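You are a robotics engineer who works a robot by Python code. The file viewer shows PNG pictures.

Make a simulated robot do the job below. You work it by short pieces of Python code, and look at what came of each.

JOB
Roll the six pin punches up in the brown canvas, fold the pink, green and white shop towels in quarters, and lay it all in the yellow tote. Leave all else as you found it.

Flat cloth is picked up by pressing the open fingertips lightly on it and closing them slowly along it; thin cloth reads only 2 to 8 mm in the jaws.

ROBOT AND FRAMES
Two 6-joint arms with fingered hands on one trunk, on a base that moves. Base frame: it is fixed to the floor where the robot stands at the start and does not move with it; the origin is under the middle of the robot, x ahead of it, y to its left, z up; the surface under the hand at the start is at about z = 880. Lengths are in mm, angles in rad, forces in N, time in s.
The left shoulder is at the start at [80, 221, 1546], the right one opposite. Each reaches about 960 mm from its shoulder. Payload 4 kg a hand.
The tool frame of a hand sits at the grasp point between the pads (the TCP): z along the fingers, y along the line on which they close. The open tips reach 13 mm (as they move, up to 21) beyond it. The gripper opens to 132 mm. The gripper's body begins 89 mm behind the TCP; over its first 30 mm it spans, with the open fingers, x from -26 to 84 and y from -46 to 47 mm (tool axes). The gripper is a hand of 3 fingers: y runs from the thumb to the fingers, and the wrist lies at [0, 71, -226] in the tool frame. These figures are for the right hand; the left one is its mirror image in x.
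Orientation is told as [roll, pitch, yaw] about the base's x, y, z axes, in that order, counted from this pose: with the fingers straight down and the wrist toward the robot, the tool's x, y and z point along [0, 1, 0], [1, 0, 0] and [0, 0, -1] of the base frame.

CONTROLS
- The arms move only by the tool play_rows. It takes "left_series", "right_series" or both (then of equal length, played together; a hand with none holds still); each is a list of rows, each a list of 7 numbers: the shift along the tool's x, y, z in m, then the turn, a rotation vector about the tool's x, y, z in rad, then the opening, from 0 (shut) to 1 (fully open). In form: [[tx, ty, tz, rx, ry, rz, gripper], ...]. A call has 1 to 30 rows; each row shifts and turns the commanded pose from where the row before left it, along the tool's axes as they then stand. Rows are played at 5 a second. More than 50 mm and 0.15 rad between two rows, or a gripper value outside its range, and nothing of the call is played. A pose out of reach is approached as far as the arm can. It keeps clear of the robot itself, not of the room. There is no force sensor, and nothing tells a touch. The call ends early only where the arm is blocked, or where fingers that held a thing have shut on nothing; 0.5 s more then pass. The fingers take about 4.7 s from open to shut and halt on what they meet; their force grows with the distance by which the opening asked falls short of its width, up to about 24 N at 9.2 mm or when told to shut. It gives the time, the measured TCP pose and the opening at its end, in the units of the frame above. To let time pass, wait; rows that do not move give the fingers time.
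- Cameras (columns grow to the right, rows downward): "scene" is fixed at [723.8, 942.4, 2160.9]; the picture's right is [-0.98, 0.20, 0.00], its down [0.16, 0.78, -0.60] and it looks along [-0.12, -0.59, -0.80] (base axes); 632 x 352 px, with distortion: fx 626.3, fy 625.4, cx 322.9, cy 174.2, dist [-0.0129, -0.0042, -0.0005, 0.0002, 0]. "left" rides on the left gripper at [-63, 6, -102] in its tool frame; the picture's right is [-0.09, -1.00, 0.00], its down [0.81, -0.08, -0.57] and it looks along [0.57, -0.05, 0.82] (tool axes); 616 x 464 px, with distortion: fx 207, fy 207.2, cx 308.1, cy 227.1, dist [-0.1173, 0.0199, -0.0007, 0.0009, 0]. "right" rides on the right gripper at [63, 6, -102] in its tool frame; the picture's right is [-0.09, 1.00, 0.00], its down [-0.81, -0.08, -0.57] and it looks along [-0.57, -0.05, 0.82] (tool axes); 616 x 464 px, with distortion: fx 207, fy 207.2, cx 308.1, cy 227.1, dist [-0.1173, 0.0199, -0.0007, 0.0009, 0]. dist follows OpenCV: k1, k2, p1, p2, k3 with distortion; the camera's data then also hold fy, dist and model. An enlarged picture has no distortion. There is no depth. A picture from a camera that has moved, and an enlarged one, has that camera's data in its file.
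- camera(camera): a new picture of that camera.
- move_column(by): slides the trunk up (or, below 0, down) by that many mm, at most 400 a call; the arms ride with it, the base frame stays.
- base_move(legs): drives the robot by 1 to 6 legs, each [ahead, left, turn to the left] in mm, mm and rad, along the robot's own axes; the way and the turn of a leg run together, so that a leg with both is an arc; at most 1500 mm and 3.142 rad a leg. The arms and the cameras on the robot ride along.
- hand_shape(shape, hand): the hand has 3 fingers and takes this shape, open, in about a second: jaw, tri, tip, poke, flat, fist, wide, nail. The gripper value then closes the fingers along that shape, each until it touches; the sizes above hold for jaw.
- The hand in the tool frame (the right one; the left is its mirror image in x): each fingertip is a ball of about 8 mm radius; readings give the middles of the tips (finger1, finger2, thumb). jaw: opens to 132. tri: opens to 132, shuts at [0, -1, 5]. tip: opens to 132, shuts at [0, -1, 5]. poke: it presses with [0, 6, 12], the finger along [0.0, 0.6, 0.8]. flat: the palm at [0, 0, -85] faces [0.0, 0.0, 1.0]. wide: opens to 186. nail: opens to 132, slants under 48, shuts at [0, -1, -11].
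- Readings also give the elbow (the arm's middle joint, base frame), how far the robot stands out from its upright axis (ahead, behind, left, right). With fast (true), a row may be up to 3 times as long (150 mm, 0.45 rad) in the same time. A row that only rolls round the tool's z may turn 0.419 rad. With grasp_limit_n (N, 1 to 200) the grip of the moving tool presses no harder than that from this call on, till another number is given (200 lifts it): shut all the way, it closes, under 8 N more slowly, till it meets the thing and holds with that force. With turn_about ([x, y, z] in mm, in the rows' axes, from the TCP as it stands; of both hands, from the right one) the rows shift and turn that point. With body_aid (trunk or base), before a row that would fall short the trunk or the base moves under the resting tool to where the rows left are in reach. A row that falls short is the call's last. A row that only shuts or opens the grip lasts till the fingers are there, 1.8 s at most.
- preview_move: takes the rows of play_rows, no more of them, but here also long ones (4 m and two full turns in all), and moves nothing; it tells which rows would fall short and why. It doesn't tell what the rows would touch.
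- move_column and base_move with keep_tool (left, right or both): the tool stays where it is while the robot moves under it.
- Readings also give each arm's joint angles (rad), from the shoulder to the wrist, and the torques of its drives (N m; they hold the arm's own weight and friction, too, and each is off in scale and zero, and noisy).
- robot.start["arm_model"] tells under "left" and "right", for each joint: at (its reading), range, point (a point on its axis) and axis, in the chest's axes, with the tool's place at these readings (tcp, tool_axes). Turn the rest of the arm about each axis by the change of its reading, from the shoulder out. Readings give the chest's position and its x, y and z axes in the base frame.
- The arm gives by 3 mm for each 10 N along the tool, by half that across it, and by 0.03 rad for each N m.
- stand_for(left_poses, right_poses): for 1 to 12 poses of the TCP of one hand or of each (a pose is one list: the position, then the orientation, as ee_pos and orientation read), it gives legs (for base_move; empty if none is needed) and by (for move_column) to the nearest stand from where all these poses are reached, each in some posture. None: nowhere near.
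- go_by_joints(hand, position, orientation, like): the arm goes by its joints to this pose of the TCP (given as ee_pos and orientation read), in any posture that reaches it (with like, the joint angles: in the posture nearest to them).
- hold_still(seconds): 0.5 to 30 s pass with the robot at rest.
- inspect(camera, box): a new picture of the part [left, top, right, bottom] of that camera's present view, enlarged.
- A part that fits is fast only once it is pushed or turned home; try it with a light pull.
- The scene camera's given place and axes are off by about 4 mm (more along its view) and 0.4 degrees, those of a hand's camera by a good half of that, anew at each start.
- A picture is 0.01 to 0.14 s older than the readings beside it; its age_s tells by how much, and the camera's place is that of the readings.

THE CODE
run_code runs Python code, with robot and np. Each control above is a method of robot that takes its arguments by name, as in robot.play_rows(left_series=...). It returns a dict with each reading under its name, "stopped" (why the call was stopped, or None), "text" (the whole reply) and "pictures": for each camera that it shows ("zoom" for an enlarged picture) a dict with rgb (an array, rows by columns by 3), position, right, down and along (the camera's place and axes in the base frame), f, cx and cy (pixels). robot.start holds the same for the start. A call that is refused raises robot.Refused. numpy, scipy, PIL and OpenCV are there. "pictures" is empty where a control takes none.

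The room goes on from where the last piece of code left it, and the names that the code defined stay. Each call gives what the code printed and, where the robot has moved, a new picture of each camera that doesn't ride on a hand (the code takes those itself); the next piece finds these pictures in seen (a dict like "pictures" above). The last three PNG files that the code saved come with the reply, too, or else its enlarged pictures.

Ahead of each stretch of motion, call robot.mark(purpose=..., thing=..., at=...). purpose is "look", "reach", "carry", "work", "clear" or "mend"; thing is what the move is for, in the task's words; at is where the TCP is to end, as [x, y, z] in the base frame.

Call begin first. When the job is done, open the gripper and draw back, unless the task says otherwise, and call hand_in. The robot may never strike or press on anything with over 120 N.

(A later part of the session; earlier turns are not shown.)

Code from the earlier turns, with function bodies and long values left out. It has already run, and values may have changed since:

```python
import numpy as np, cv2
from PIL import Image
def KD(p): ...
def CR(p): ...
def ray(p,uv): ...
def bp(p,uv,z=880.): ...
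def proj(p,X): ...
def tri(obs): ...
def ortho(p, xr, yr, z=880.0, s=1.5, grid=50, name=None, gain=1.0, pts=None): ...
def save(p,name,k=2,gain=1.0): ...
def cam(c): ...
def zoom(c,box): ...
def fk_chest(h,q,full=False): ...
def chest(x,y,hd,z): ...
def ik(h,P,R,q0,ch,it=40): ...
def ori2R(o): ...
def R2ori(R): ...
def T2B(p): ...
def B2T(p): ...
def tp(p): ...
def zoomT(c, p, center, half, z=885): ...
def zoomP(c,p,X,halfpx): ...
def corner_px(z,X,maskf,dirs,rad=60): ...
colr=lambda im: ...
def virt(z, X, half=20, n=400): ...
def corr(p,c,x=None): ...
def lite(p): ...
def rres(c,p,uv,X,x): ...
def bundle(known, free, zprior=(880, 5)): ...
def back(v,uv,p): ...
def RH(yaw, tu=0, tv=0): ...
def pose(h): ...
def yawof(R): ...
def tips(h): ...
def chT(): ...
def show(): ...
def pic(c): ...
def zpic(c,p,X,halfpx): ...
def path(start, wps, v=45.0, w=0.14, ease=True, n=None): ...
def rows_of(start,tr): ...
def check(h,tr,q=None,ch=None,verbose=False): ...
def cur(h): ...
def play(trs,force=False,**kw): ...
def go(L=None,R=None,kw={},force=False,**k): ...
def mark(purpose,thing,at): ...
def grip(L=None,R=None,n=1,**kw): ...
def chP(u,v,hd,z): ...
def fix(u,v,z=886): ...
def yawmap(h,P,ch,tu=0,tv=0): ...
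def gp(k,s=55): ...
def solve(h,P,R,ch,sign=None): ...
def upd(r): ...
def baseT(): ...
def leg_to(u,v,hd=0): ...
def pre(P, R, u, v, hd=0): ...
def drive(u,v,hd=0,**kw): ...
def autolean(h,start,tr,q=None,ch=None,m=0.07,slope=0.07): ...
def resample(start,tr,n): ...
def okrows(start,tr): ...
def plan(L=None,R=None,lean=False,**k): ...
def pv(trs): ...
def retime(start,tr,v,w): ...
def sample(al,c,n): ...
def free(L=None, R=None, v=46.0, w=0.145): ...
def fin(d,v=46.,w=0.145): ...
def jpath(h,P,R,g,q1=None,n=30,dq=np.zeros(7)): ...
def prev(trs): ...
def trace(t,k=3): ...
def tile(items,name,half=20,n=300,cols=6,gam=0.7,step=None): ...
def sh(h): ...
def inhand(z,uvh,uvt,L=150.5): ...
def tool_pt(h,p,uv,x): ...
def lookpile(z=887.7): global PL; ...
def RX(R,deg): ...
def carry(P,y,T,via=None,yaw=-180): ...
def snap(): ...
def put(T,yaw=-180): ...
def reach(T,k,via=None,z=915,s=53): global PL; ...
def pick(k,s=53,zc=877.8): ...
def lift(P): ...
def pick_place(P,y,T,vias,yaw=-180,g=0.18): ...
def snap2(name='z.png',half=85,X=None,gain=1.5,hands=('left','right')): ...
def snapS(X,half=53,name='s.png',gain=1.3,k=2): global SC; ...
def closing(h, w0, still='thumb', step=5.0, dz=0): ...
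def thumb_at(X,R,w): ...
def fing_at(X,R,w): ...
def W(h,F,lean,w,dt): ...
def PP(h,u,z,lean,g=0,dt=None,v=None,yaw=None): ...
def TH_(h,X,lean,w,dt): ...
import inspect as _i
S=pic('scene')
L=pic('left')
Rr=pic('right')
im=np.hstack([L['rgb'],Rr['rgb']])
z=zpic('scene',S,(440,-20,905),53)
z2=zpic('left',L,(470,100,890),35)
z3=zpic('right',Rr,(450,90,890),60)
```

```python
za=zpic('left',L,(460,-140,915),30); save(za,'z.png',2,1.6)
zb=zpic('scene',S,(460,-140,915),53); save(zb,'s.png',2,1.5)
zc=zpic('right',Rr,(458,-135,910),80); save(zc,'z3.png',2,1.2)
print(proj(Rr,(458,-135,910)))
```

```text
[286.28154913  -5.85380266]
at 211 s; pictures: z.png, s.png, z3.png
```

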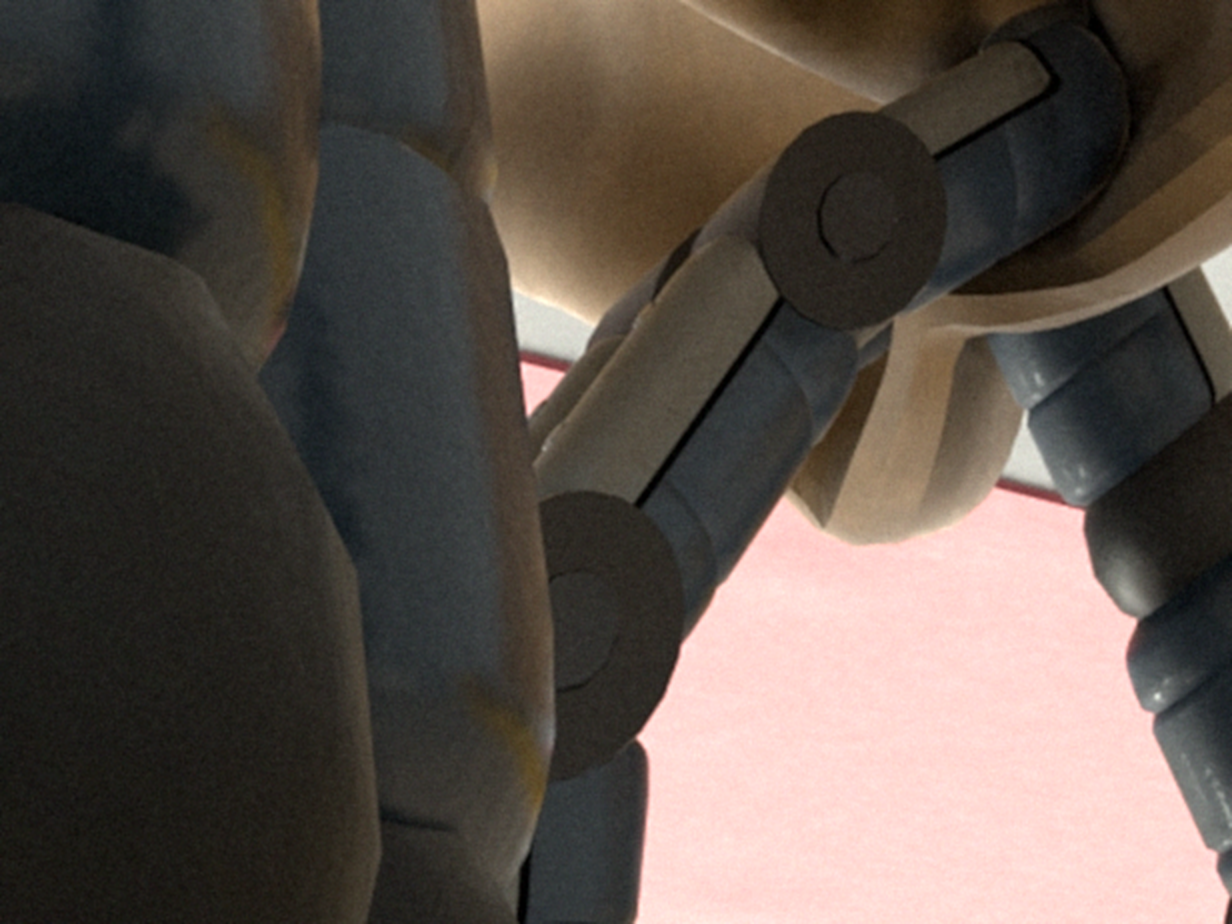

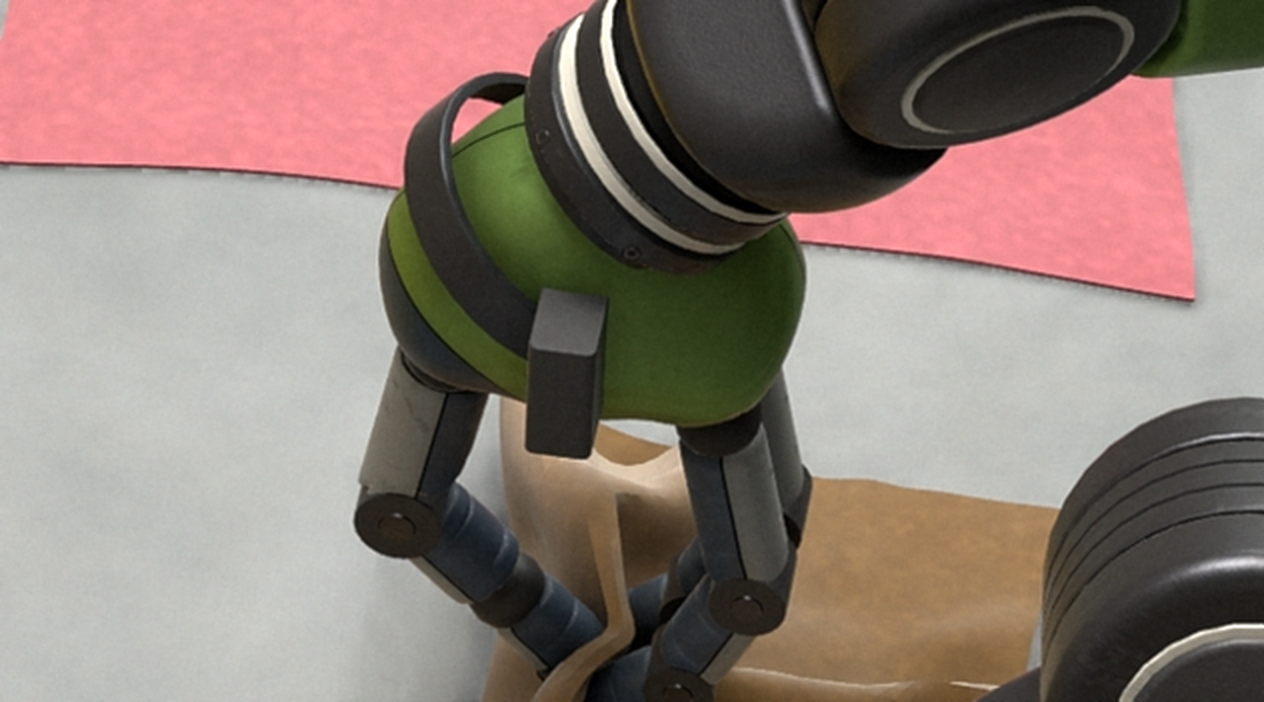

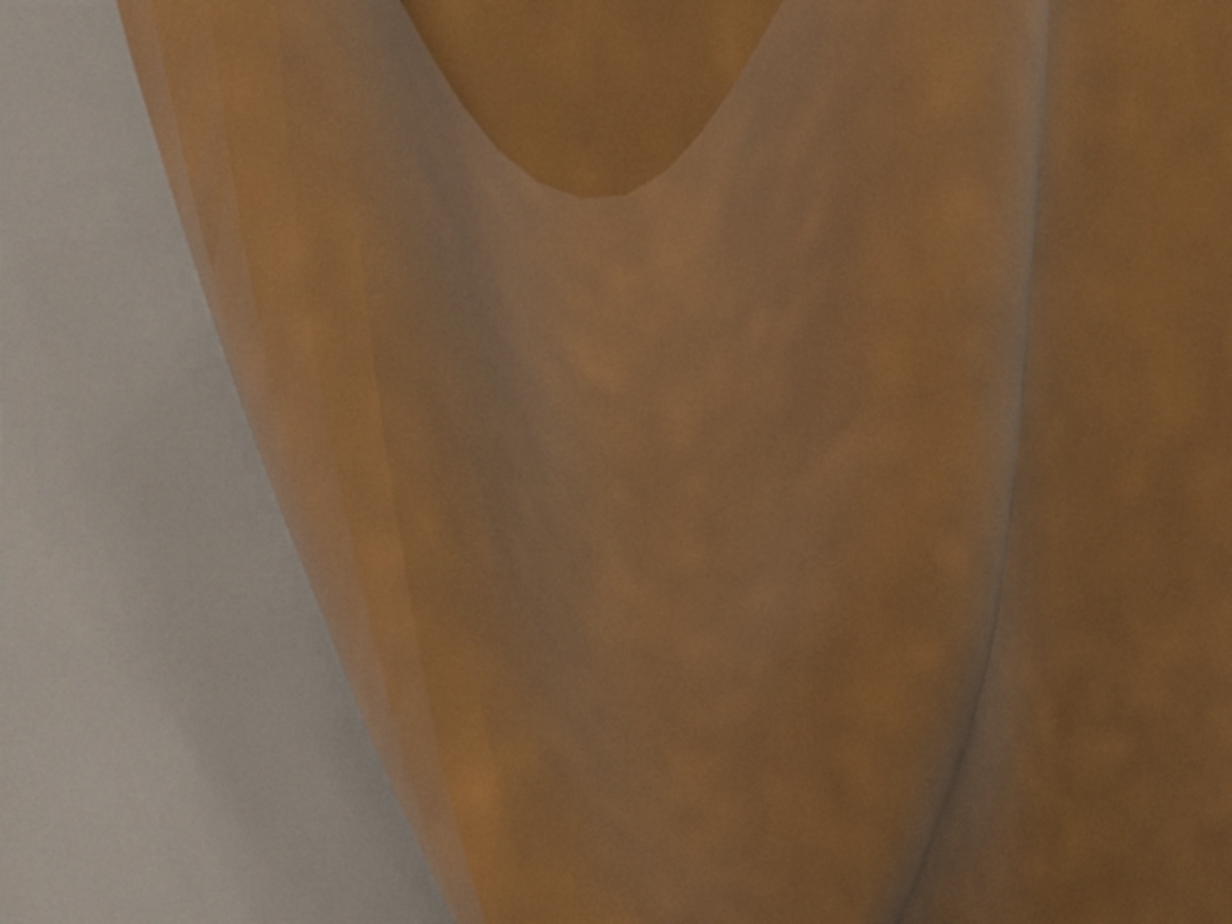

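```python
print(tri([(zb,(630/2,466/2)),(zc,(603/2,198/2))]))
print(tri([(zb,(618/2,494/2)),(za,(870/2,543/2))]))
# left end features
zl=zpic('left',L,(470,100,890),35)
zs=zpic('scene',S,(470,90,895),53); save(zs,'s.png',2,1.6)
for uv in [(505,298),(742,528),(950,800),(742,636)]: print(uv,bp(zl,np.array(uv)/2,882).round(0),bp(zl,np.array(uv)/2,900).round(0))
```

```text
(array([ 461.22915867, -130.74383814,  887.28721593]), [np.float64(1.5020920318751605), np.float64(1.5020920318752227)])
(array([456.29432958, -58.01719735, 948.25187015]), [np.float64(2.9428989044847373), np.float64(2.9428989044848692)])
(505, 298) [457. 103. 882.] [445. 121. 900.]
(742, 528) [490.  90. 882.] [475. 110. 900.]
(950, 800) [528.  69. 882.] [510.  91. 900.]
(742, 636) [499.  78. 882.] [483.  99. 900.]
at 211 s; pictures: s.png
```

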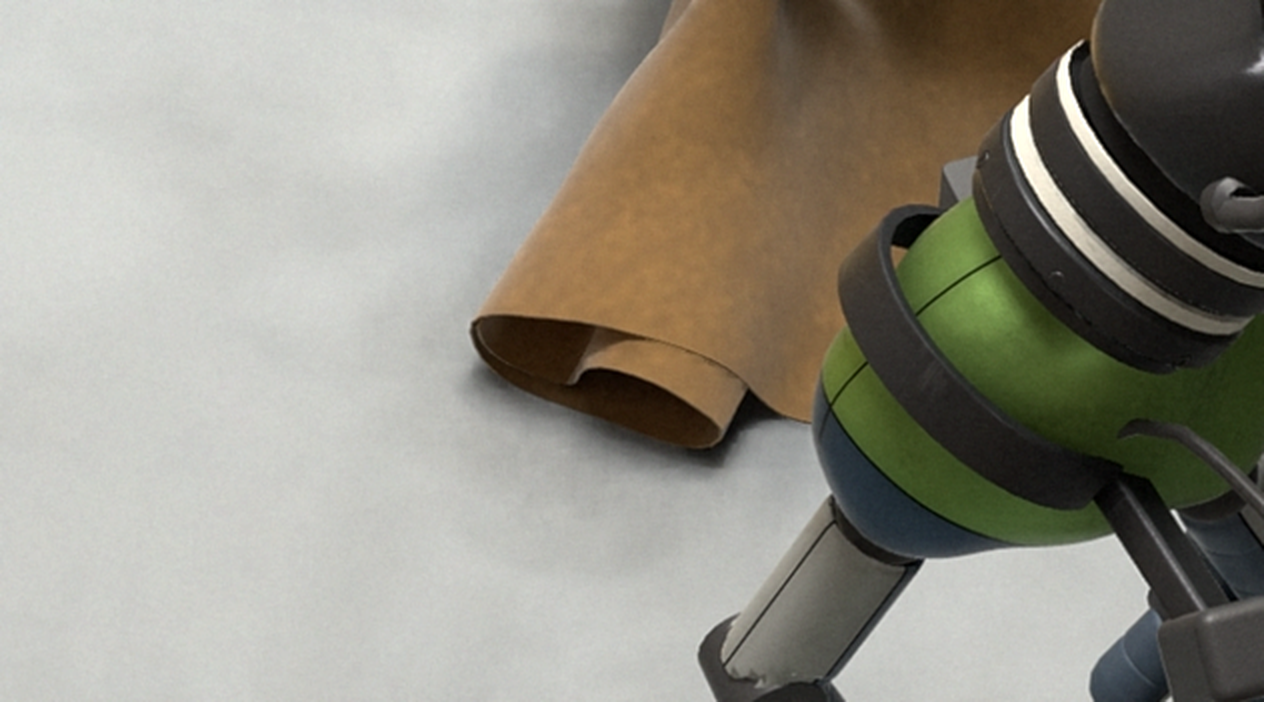

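```python
for a,b in [((490,302),(716,445)),((742,528),(572,383)),((950,800),(473,323)),((742,636),(586,368))]:
    X,r=tri([(zl,np.array(a)/2),(zs,np.array(b)/2)]); print(X.round(1),np.round(r,1))
S=pic('scene'); ortho(S,(560,1000),(-420,260),z=940,s=1.6,name='o.png',gain=1.1); ortho(S,(560,1000),(-420,260),z=883,s=1.6,name='o2.png',gain=1.1)
```

```text
[450.  110.8 892. ] [0.9 0.9]
[484.8  95.7 888. ] [0.6 0.6]
[507.4  93.5 902. ] [0.2 0.2]
[480.4 102.  902.5] [0.2 0.2]
at 211 s; pictures: o.png, o2.png
```

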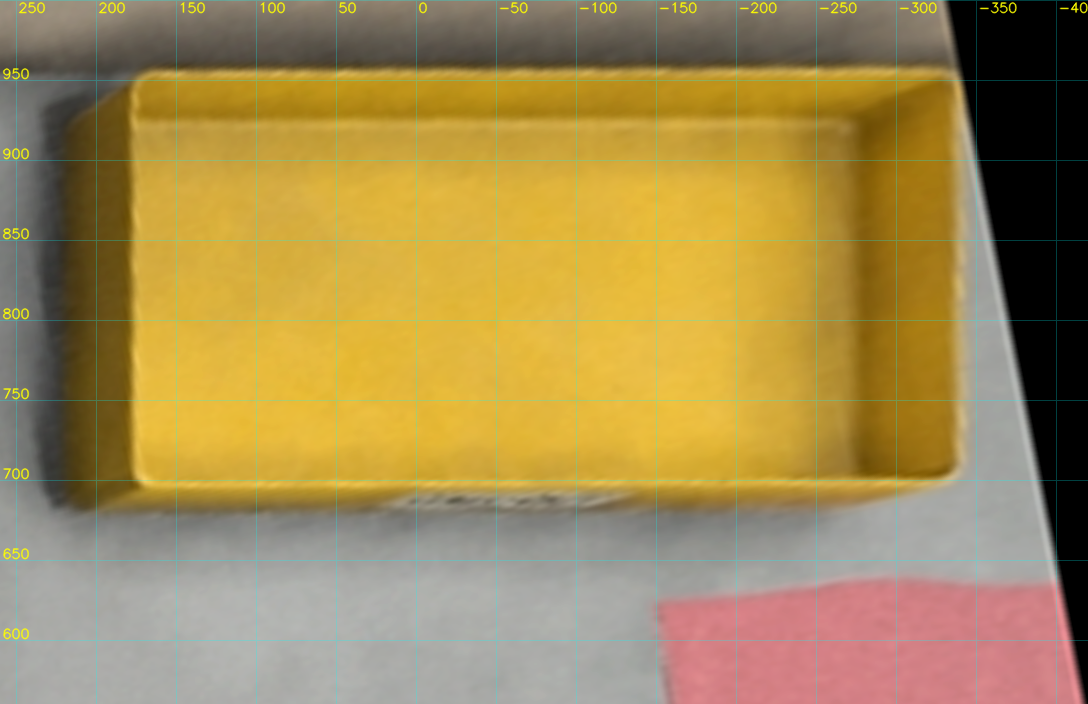

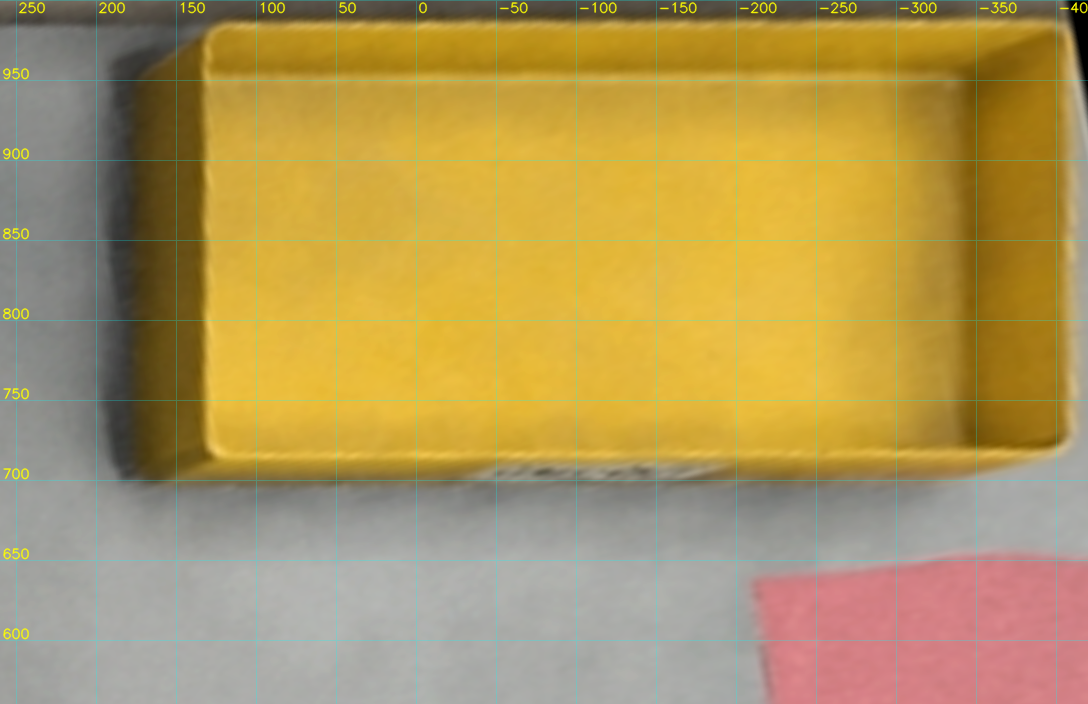

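```python
mark('carry','brown canvas roll',(470,-25,961))
go(R=[((470,-25,961),None,0,6)])
sh('right')
S=pic('scene'); L=pic('left'); Rr=pic('right')
zs=zpic('scene',S,(470,10,915),70); save(zs,'s.png',2,1.5)
zl=zpic('left',L,(470,60,915),65); save(zl,'z.png',2,1.8)
save(Rr,'z3.png',2,1.2)
```

```text
right [470.8 -24.5 959.5] cmd z 961.0 w 4.3 tips z [954.6 954.9 959.6] tq 11.85 10.71
at 213 s; pictures: scene, s.png, z.png, z3.png
```

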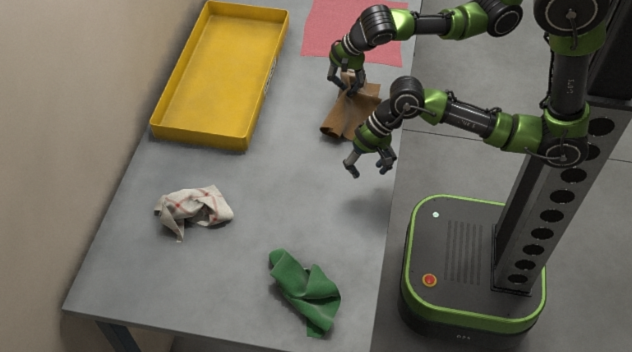

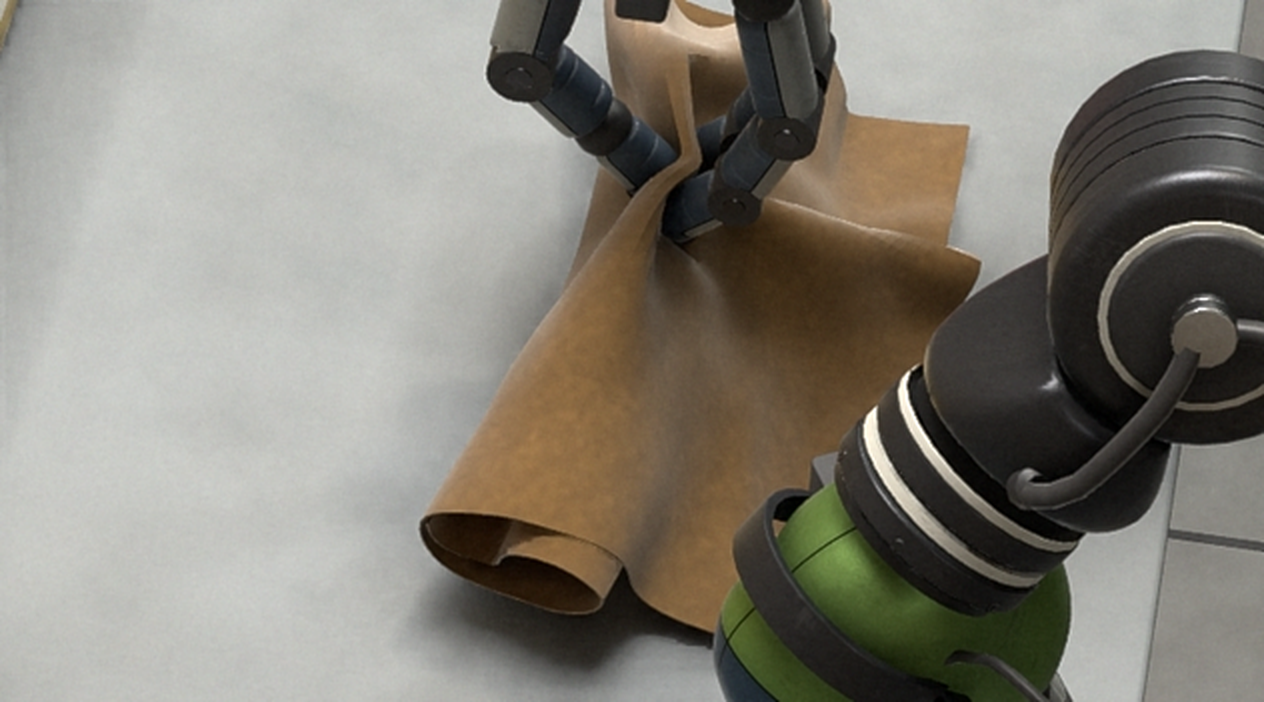

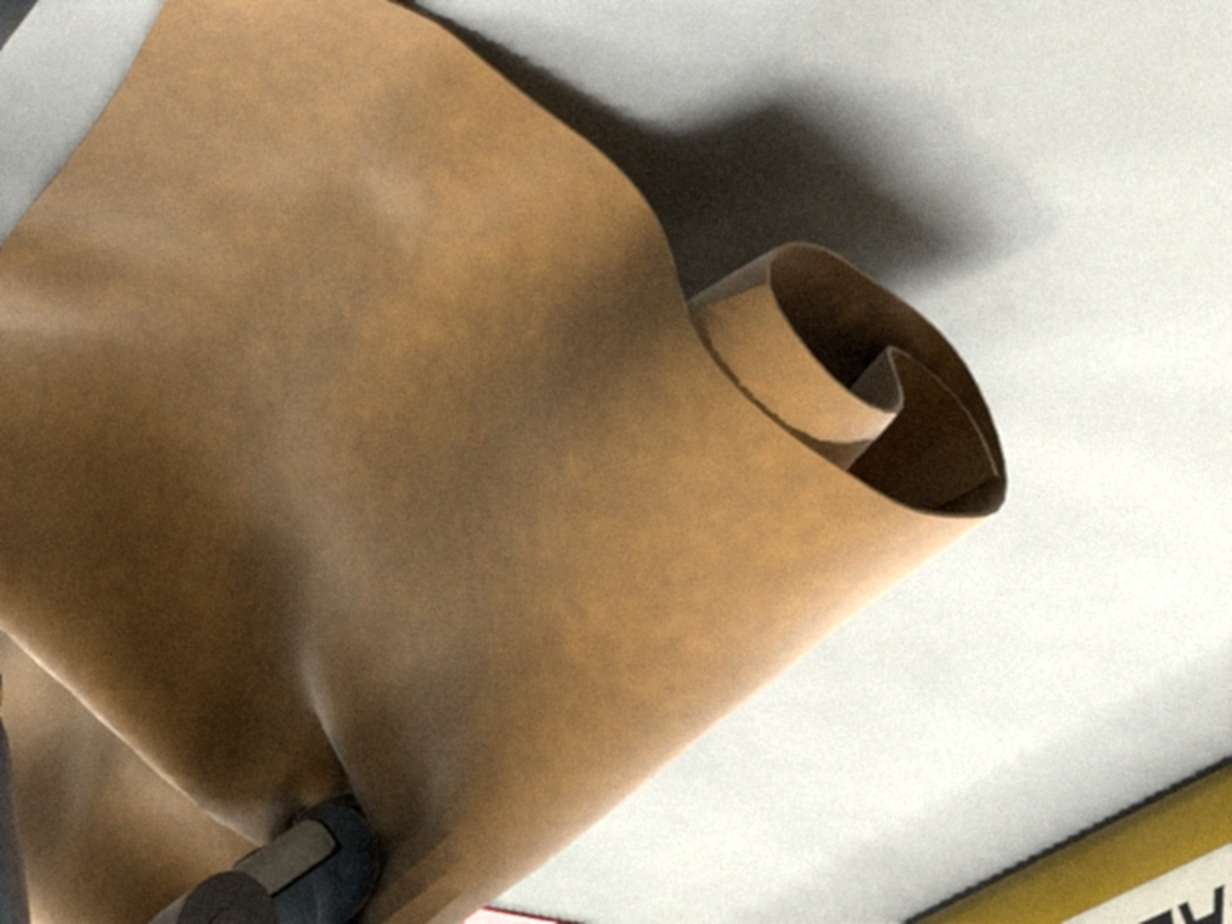

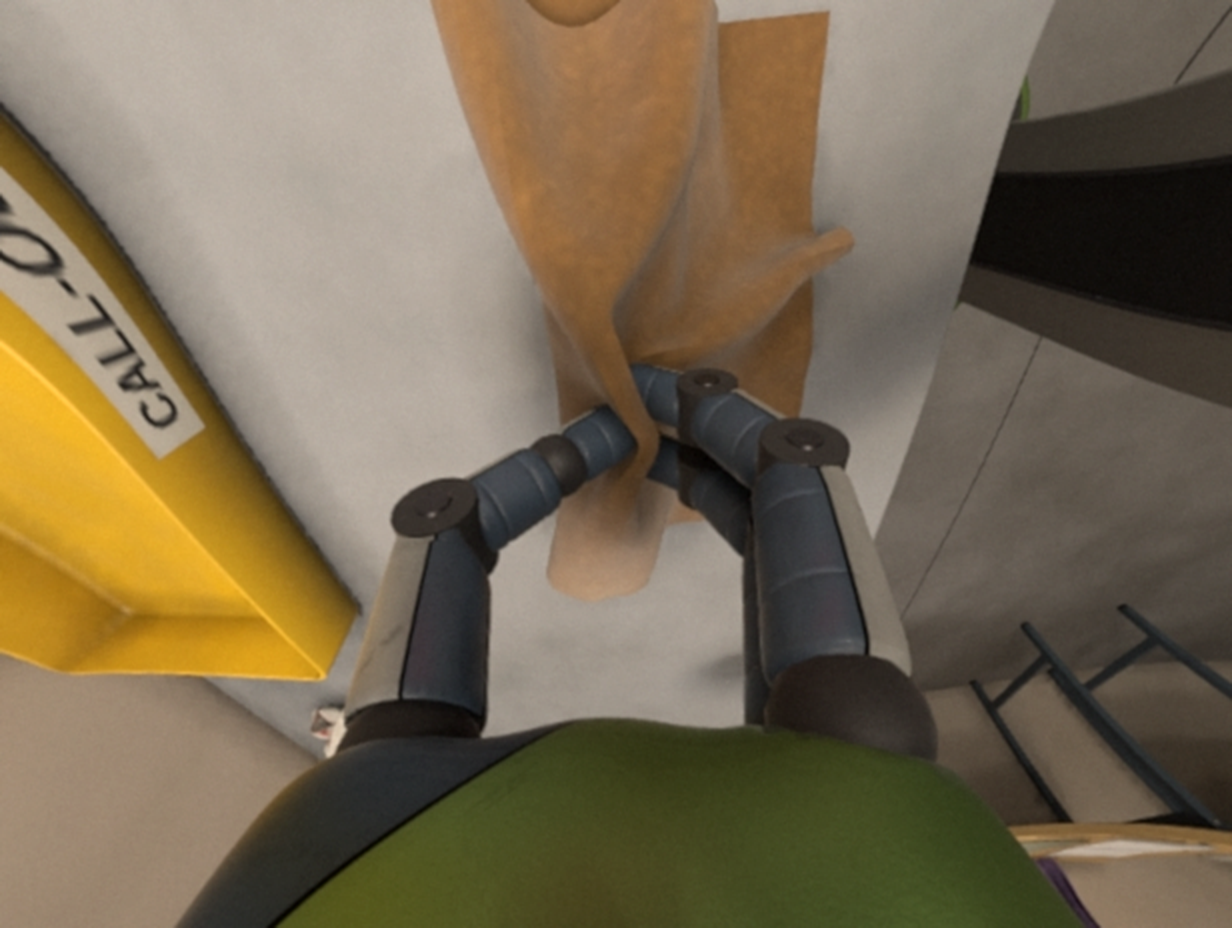

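```python
for a,b in [((790,243),(592,612)),((890,348),(494,564)),((1005,500),(420,522))]:
    X,r=tri([(zl,np.array(a)/2),(zs,np.array(b)/2)]); print(X.round(1),np.round(r,1))
X,r=tri([(zs,(712/2,27/2)),(Rr,(575/2,25/2))]); print(X.round(1),np.round(r,1))
X,r=tri([(zs,(979/2,262/2)),(Rr,(852/2,240/2))]); print('pleat',X.round(1),np.round(r,1))
X,r=tri([(zs,(969/2,126/2)),(Rr,(829/2,12/2))]); print('tail corner',X.round(1),np.round(r,1))
```

```text
[465.7 108.3 911.1] [1.3 1.3]
[497.2  92.1 907.7] [0.6 0.6]
[518.3  93.6 925.1] [0.7 0.7]
[ 471.  -133.5  915. ] [1.3 1.3]
pleat [374.4 -65.9 897.8] [0.2 0.2]
tail corner [ 386.3 -140.2  881.3] [0.3 0.3]
at 213 s; pictures: none, as the robot has not moved
```

```python
trs=plan(R=[((520,-25,1003),RH(180,8,0),0,12),((625,-25,1028),RH(180,22,0),0,16)])
print(len(trs['right']),check('right',trs['right']),prev(trs))
mark('work','brown canvas roll',(625,-25,1028))
play(trs); sh('right')
S=pic('scene'); L=pic('left'); Rr=pic('right')
zs=zpic('scene',S,(610,0,960),80); save(zs,'s.png',2,1.5)
zl=zpic('left',L,(610,20,950),65); save(zl,'z.png',2,1.6)
save(Rr,'z3.png',2,1.2)
```

```text
13 {'err': np.float64(0.0), 'jump': np.float64(0.05), 'margin': np.float64(0.41), 'q': array([-0.48,  0.24,  0.  ,  1.63, -0.54, -0.92, -2.55])} True
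right [ 626.2  -24.  1026.1] cmd z 1028.0 w 4.3 tips z [1018.2 1018.8 1026.5] tq 15.9 10.25
at 218 s; pictures: scene, s.png, z.png, z3.png
```

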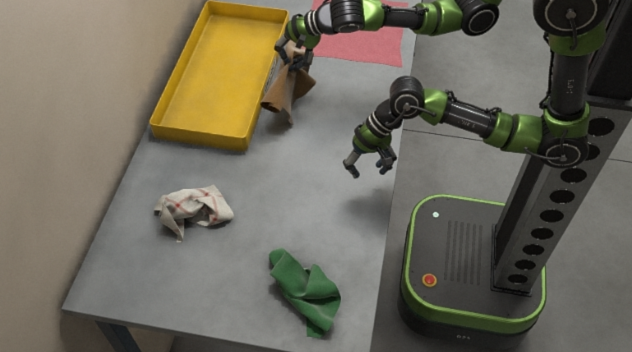

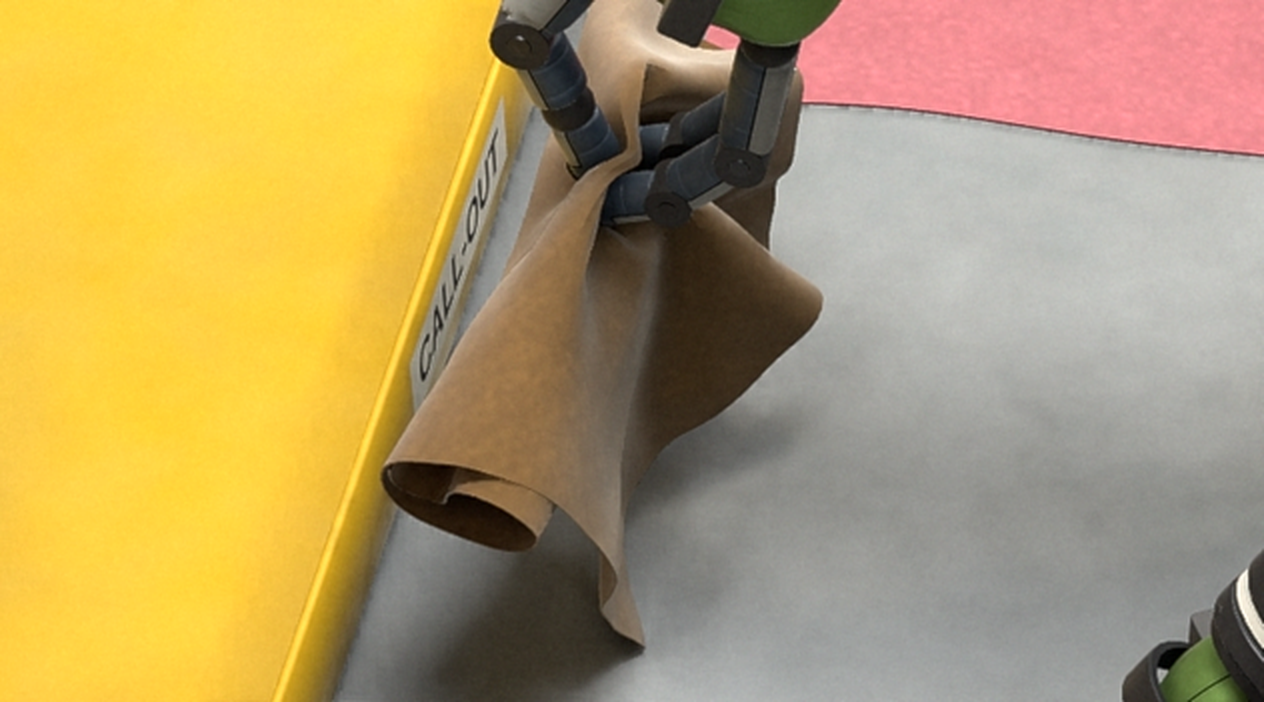

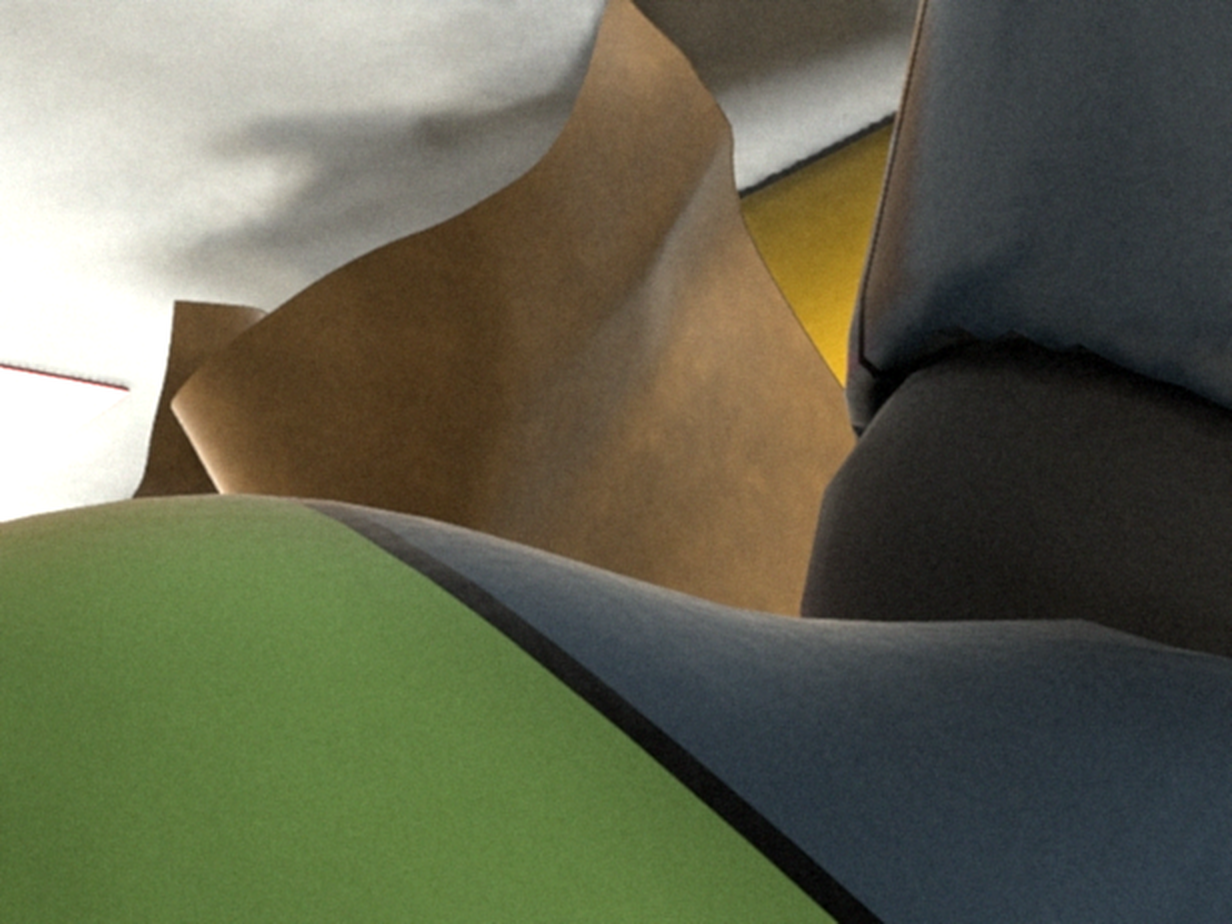

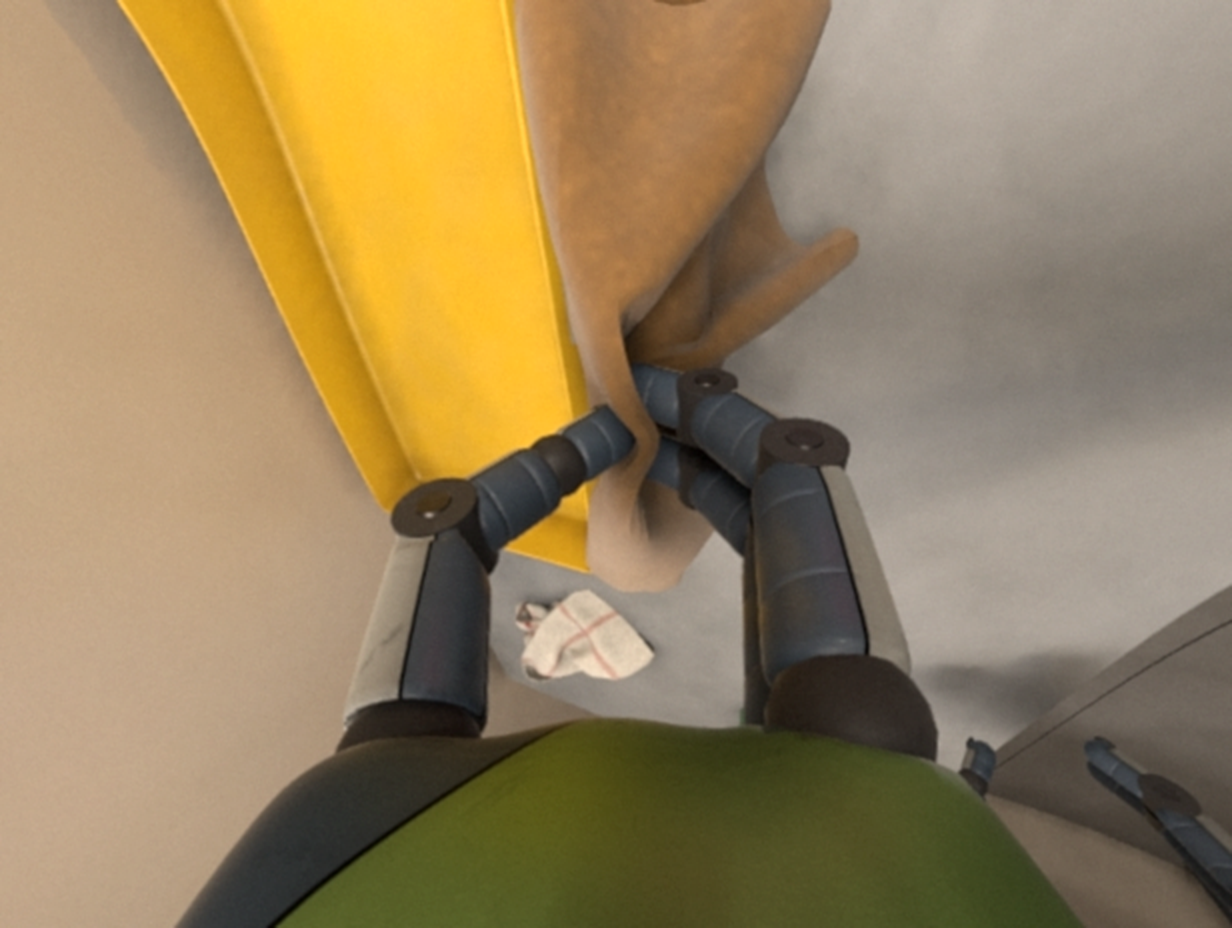

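```python
trs=plan(R=[((640,-25,1050),RH(180,58,0),0,-10)])
print(len(trs['right']),check('right',trs['right']),prev(trs))
q=check('right',trs['right'])['q']
for P,l in [((560,-25,960),58),((510,-25,930),50),((560,-25,905),0)]:
    q,e=ik('right',P,RH(180,l,0),q,chT()); print(q.round(2),round(e,1))
```

```text
10 {'err': np.float64(0.0), 'jump': np.float64(0.17), 'margin': np.float64(0.5), 'q': array([-0.55,  0.07,  0.  ,  1.55, -1.75, -0.56, -1.45])} True
[-0.68 -0.06  0.    1.43 -2.01 -0.75 -1.11] 0.0
[-0.75 -0.14  0.    1.52 -1.77 -0.77 -1.29] 0.0
[-0.47  0.26  0.    1.37 -0.35 -1.02 -2.59] 0.0
at 218 s; pictures: scene
```

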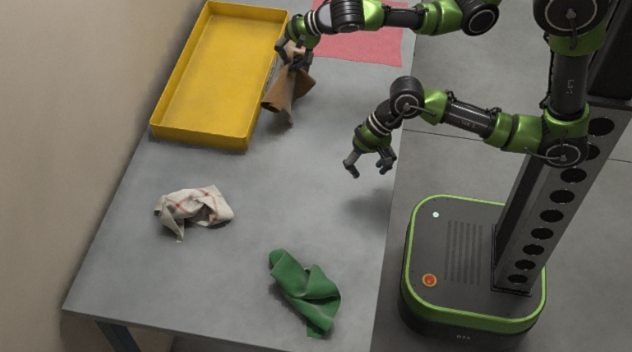

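```python
mark('work','brown canvas roll',(640,-25,1050))
play(trs); sh('right')
S=pic('scene'); L=pic('left'); Rr=pic('right')
zs=zpic('scene',S,(620,0,970),80); save(zs,'s.png',2,1.5)
zl=zpic('left',L,(620,20,930),65); save(zl,'z.png',2,1.6)
save(Rr,'z3.png',2,1.2)
```

```text
right [ 641.1  -24.1 1048.6] cmd z 1050.0 w 4.2 tips z [1036.9 1037.5 1049.3] tq 13.25 10.84
at 221 s; pictures: scene, s.png, z.png, z3.png
```

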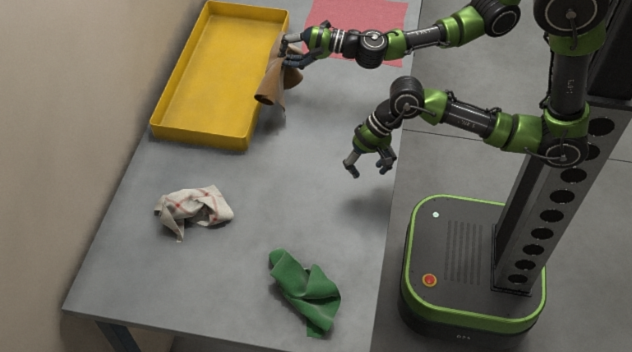

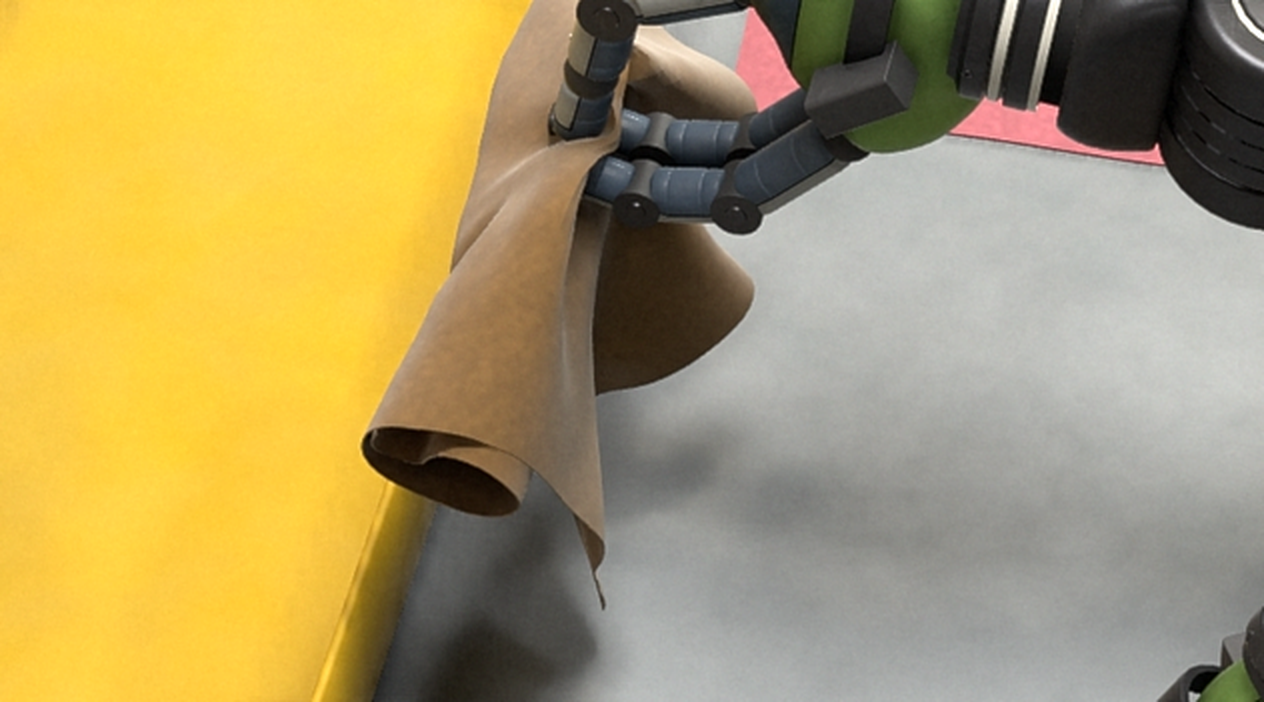

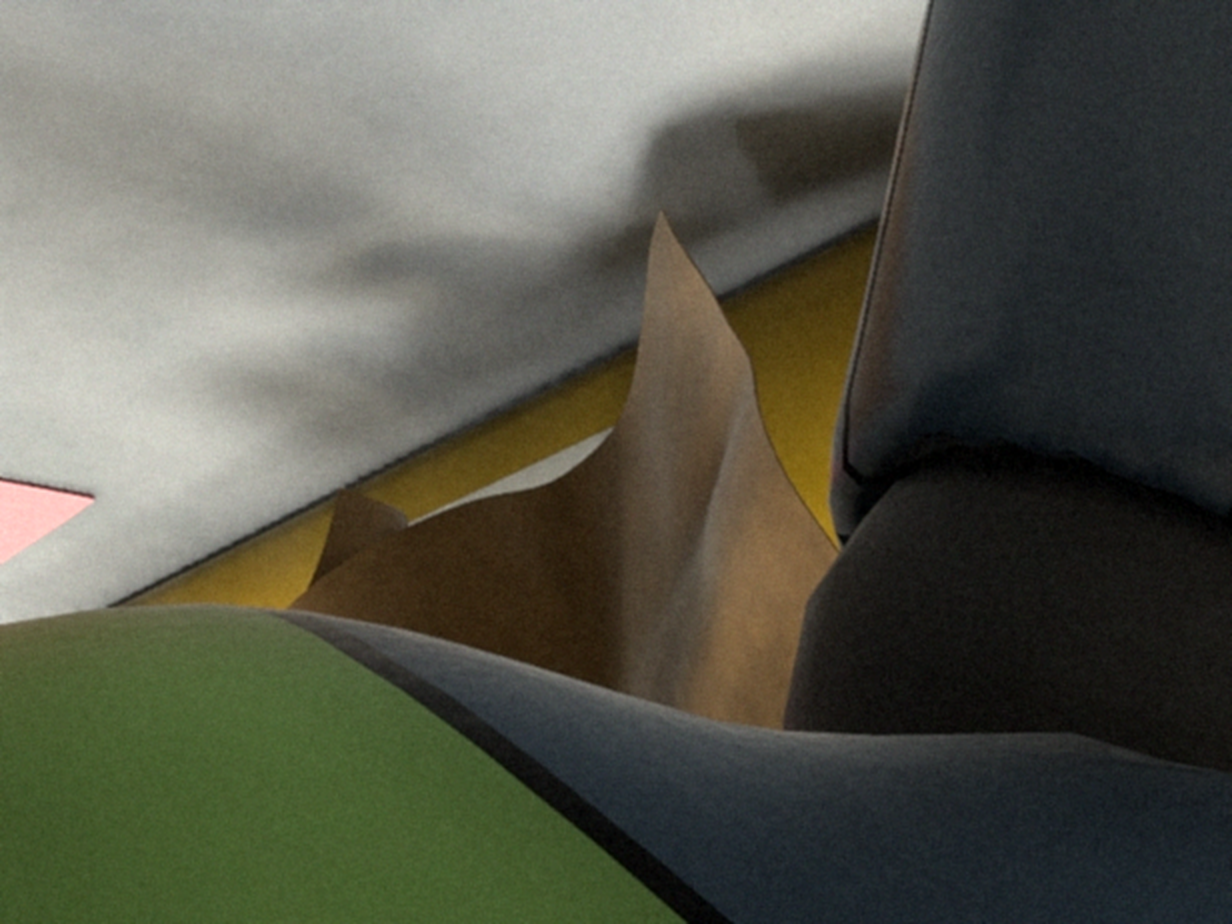

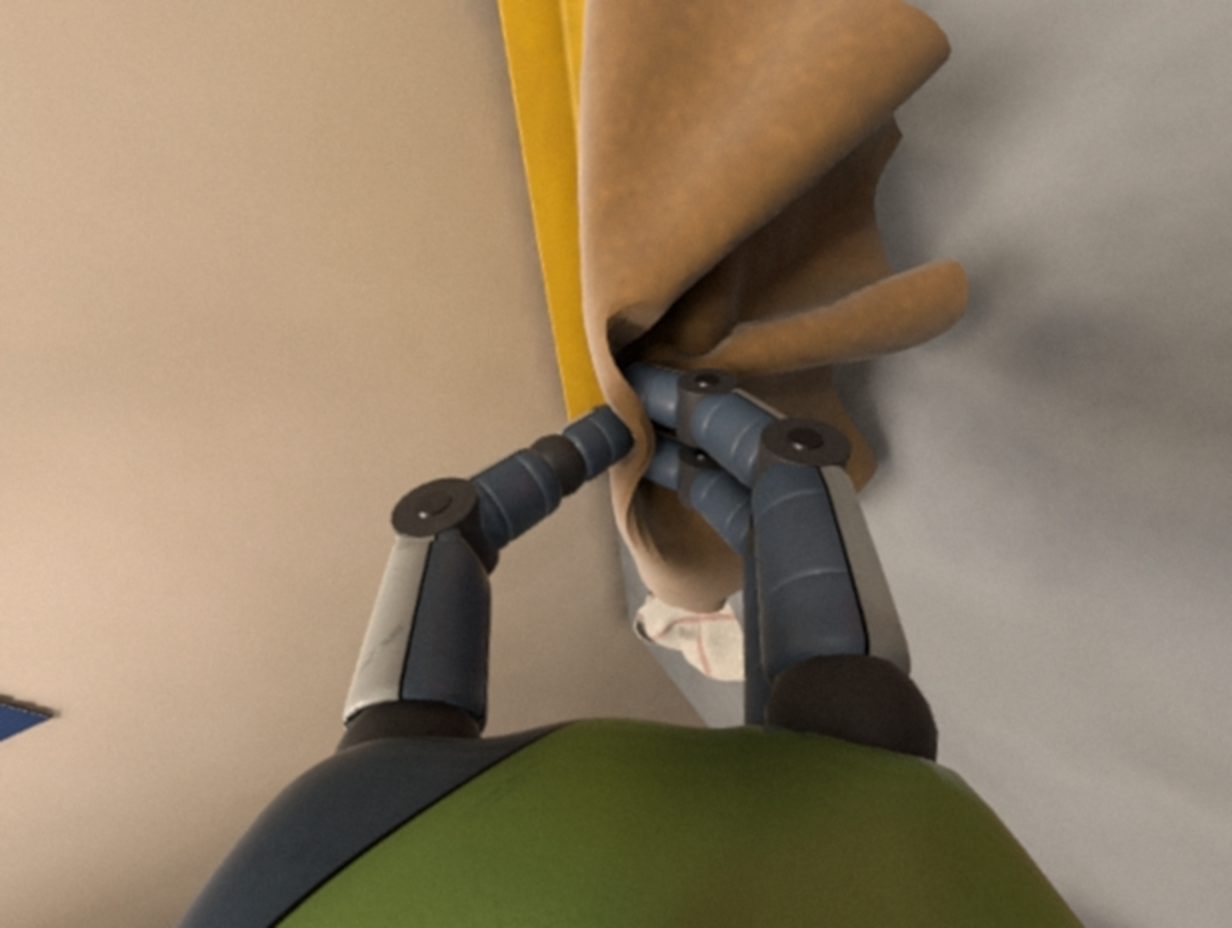

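```python
for n,o in [('tail L corner',[(zs,(603/2,608/2)),(zl,(661/2,212/2))]),('pleat',[(zs,(753/2,288/2)),(Rr,(966/2,290/2))]),('pleat2',[(zs,(755/2,100/2)),(Rr,(948/2,45/2))]),
            ('R corner',[(zl,(335/2,492/2)),(Rr,(900/2,135/2))]),('Lc2',[(zs,(603/2,608/2)),(Rr,(876/2,470/2))])]:
    X,r=tri(o); print(n,X.round(1),np.round(r,1))
print(tips('right').round(0))
```

```text
tail L corner [624.   49.2 896.8] [0.8 0.8]
pleat [592.9 -58.4 949.9] [0.5 0.5]
pleat2 [ 601.6 -114.3  983.3] [2.7 2.7]
R corner [ 645.  -101.5  906.6] [0.8 0.8]
Lc2 [622.9  52.3 899. ] [0.7 0.7]
[[ 640.  -36. 1037.]
 [ 640.  -11. 1038.]
 [ 641.  -24. 1049.]]
at 221 s; pictures: none, as the robot has not moved
```

```python
trs=plan(R=[((530,-25,1050),RH(180,28,0),0,22),((440,-25,1025),RH(180,0,0),0,20),((452,-25,972),RH(180,0,0),0,14),((492,-25,922),RH(180,0,0),0,11)])
print(len(trs['right']),check('right',trs['right']),prev(trs))
mark('work','brown canvas roll',(492,-25,922))
play(trs); sh('right')
S=pic('scene'); L=pic('left'); Rr=pic('right')
zs=zpic('scene',S,(470,0,900),80); save(zs,'s.png',2,1.5)
zl=zpic('left',L,(450,50,890),80); save(zl,'z.png',2,1.6)
save(Rr,'z3.png',2,1.2)
```

```text
20 {'err': np.float64(0.0), 'jump': np.float64(0.3), 'margin': np.float64(0.4), 'q': array([-0.54,  0.09,  0.  ,  1.63, -0.37, -1.13, -2.55])} True
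right [493.4 -24.3 922.5] cmd z 922.0 w 3.8 tips z [916.6 917.  922.6] tq 9.99 7.45
at 226 s; pictures: scene, s.png, z.png, z3.png
```

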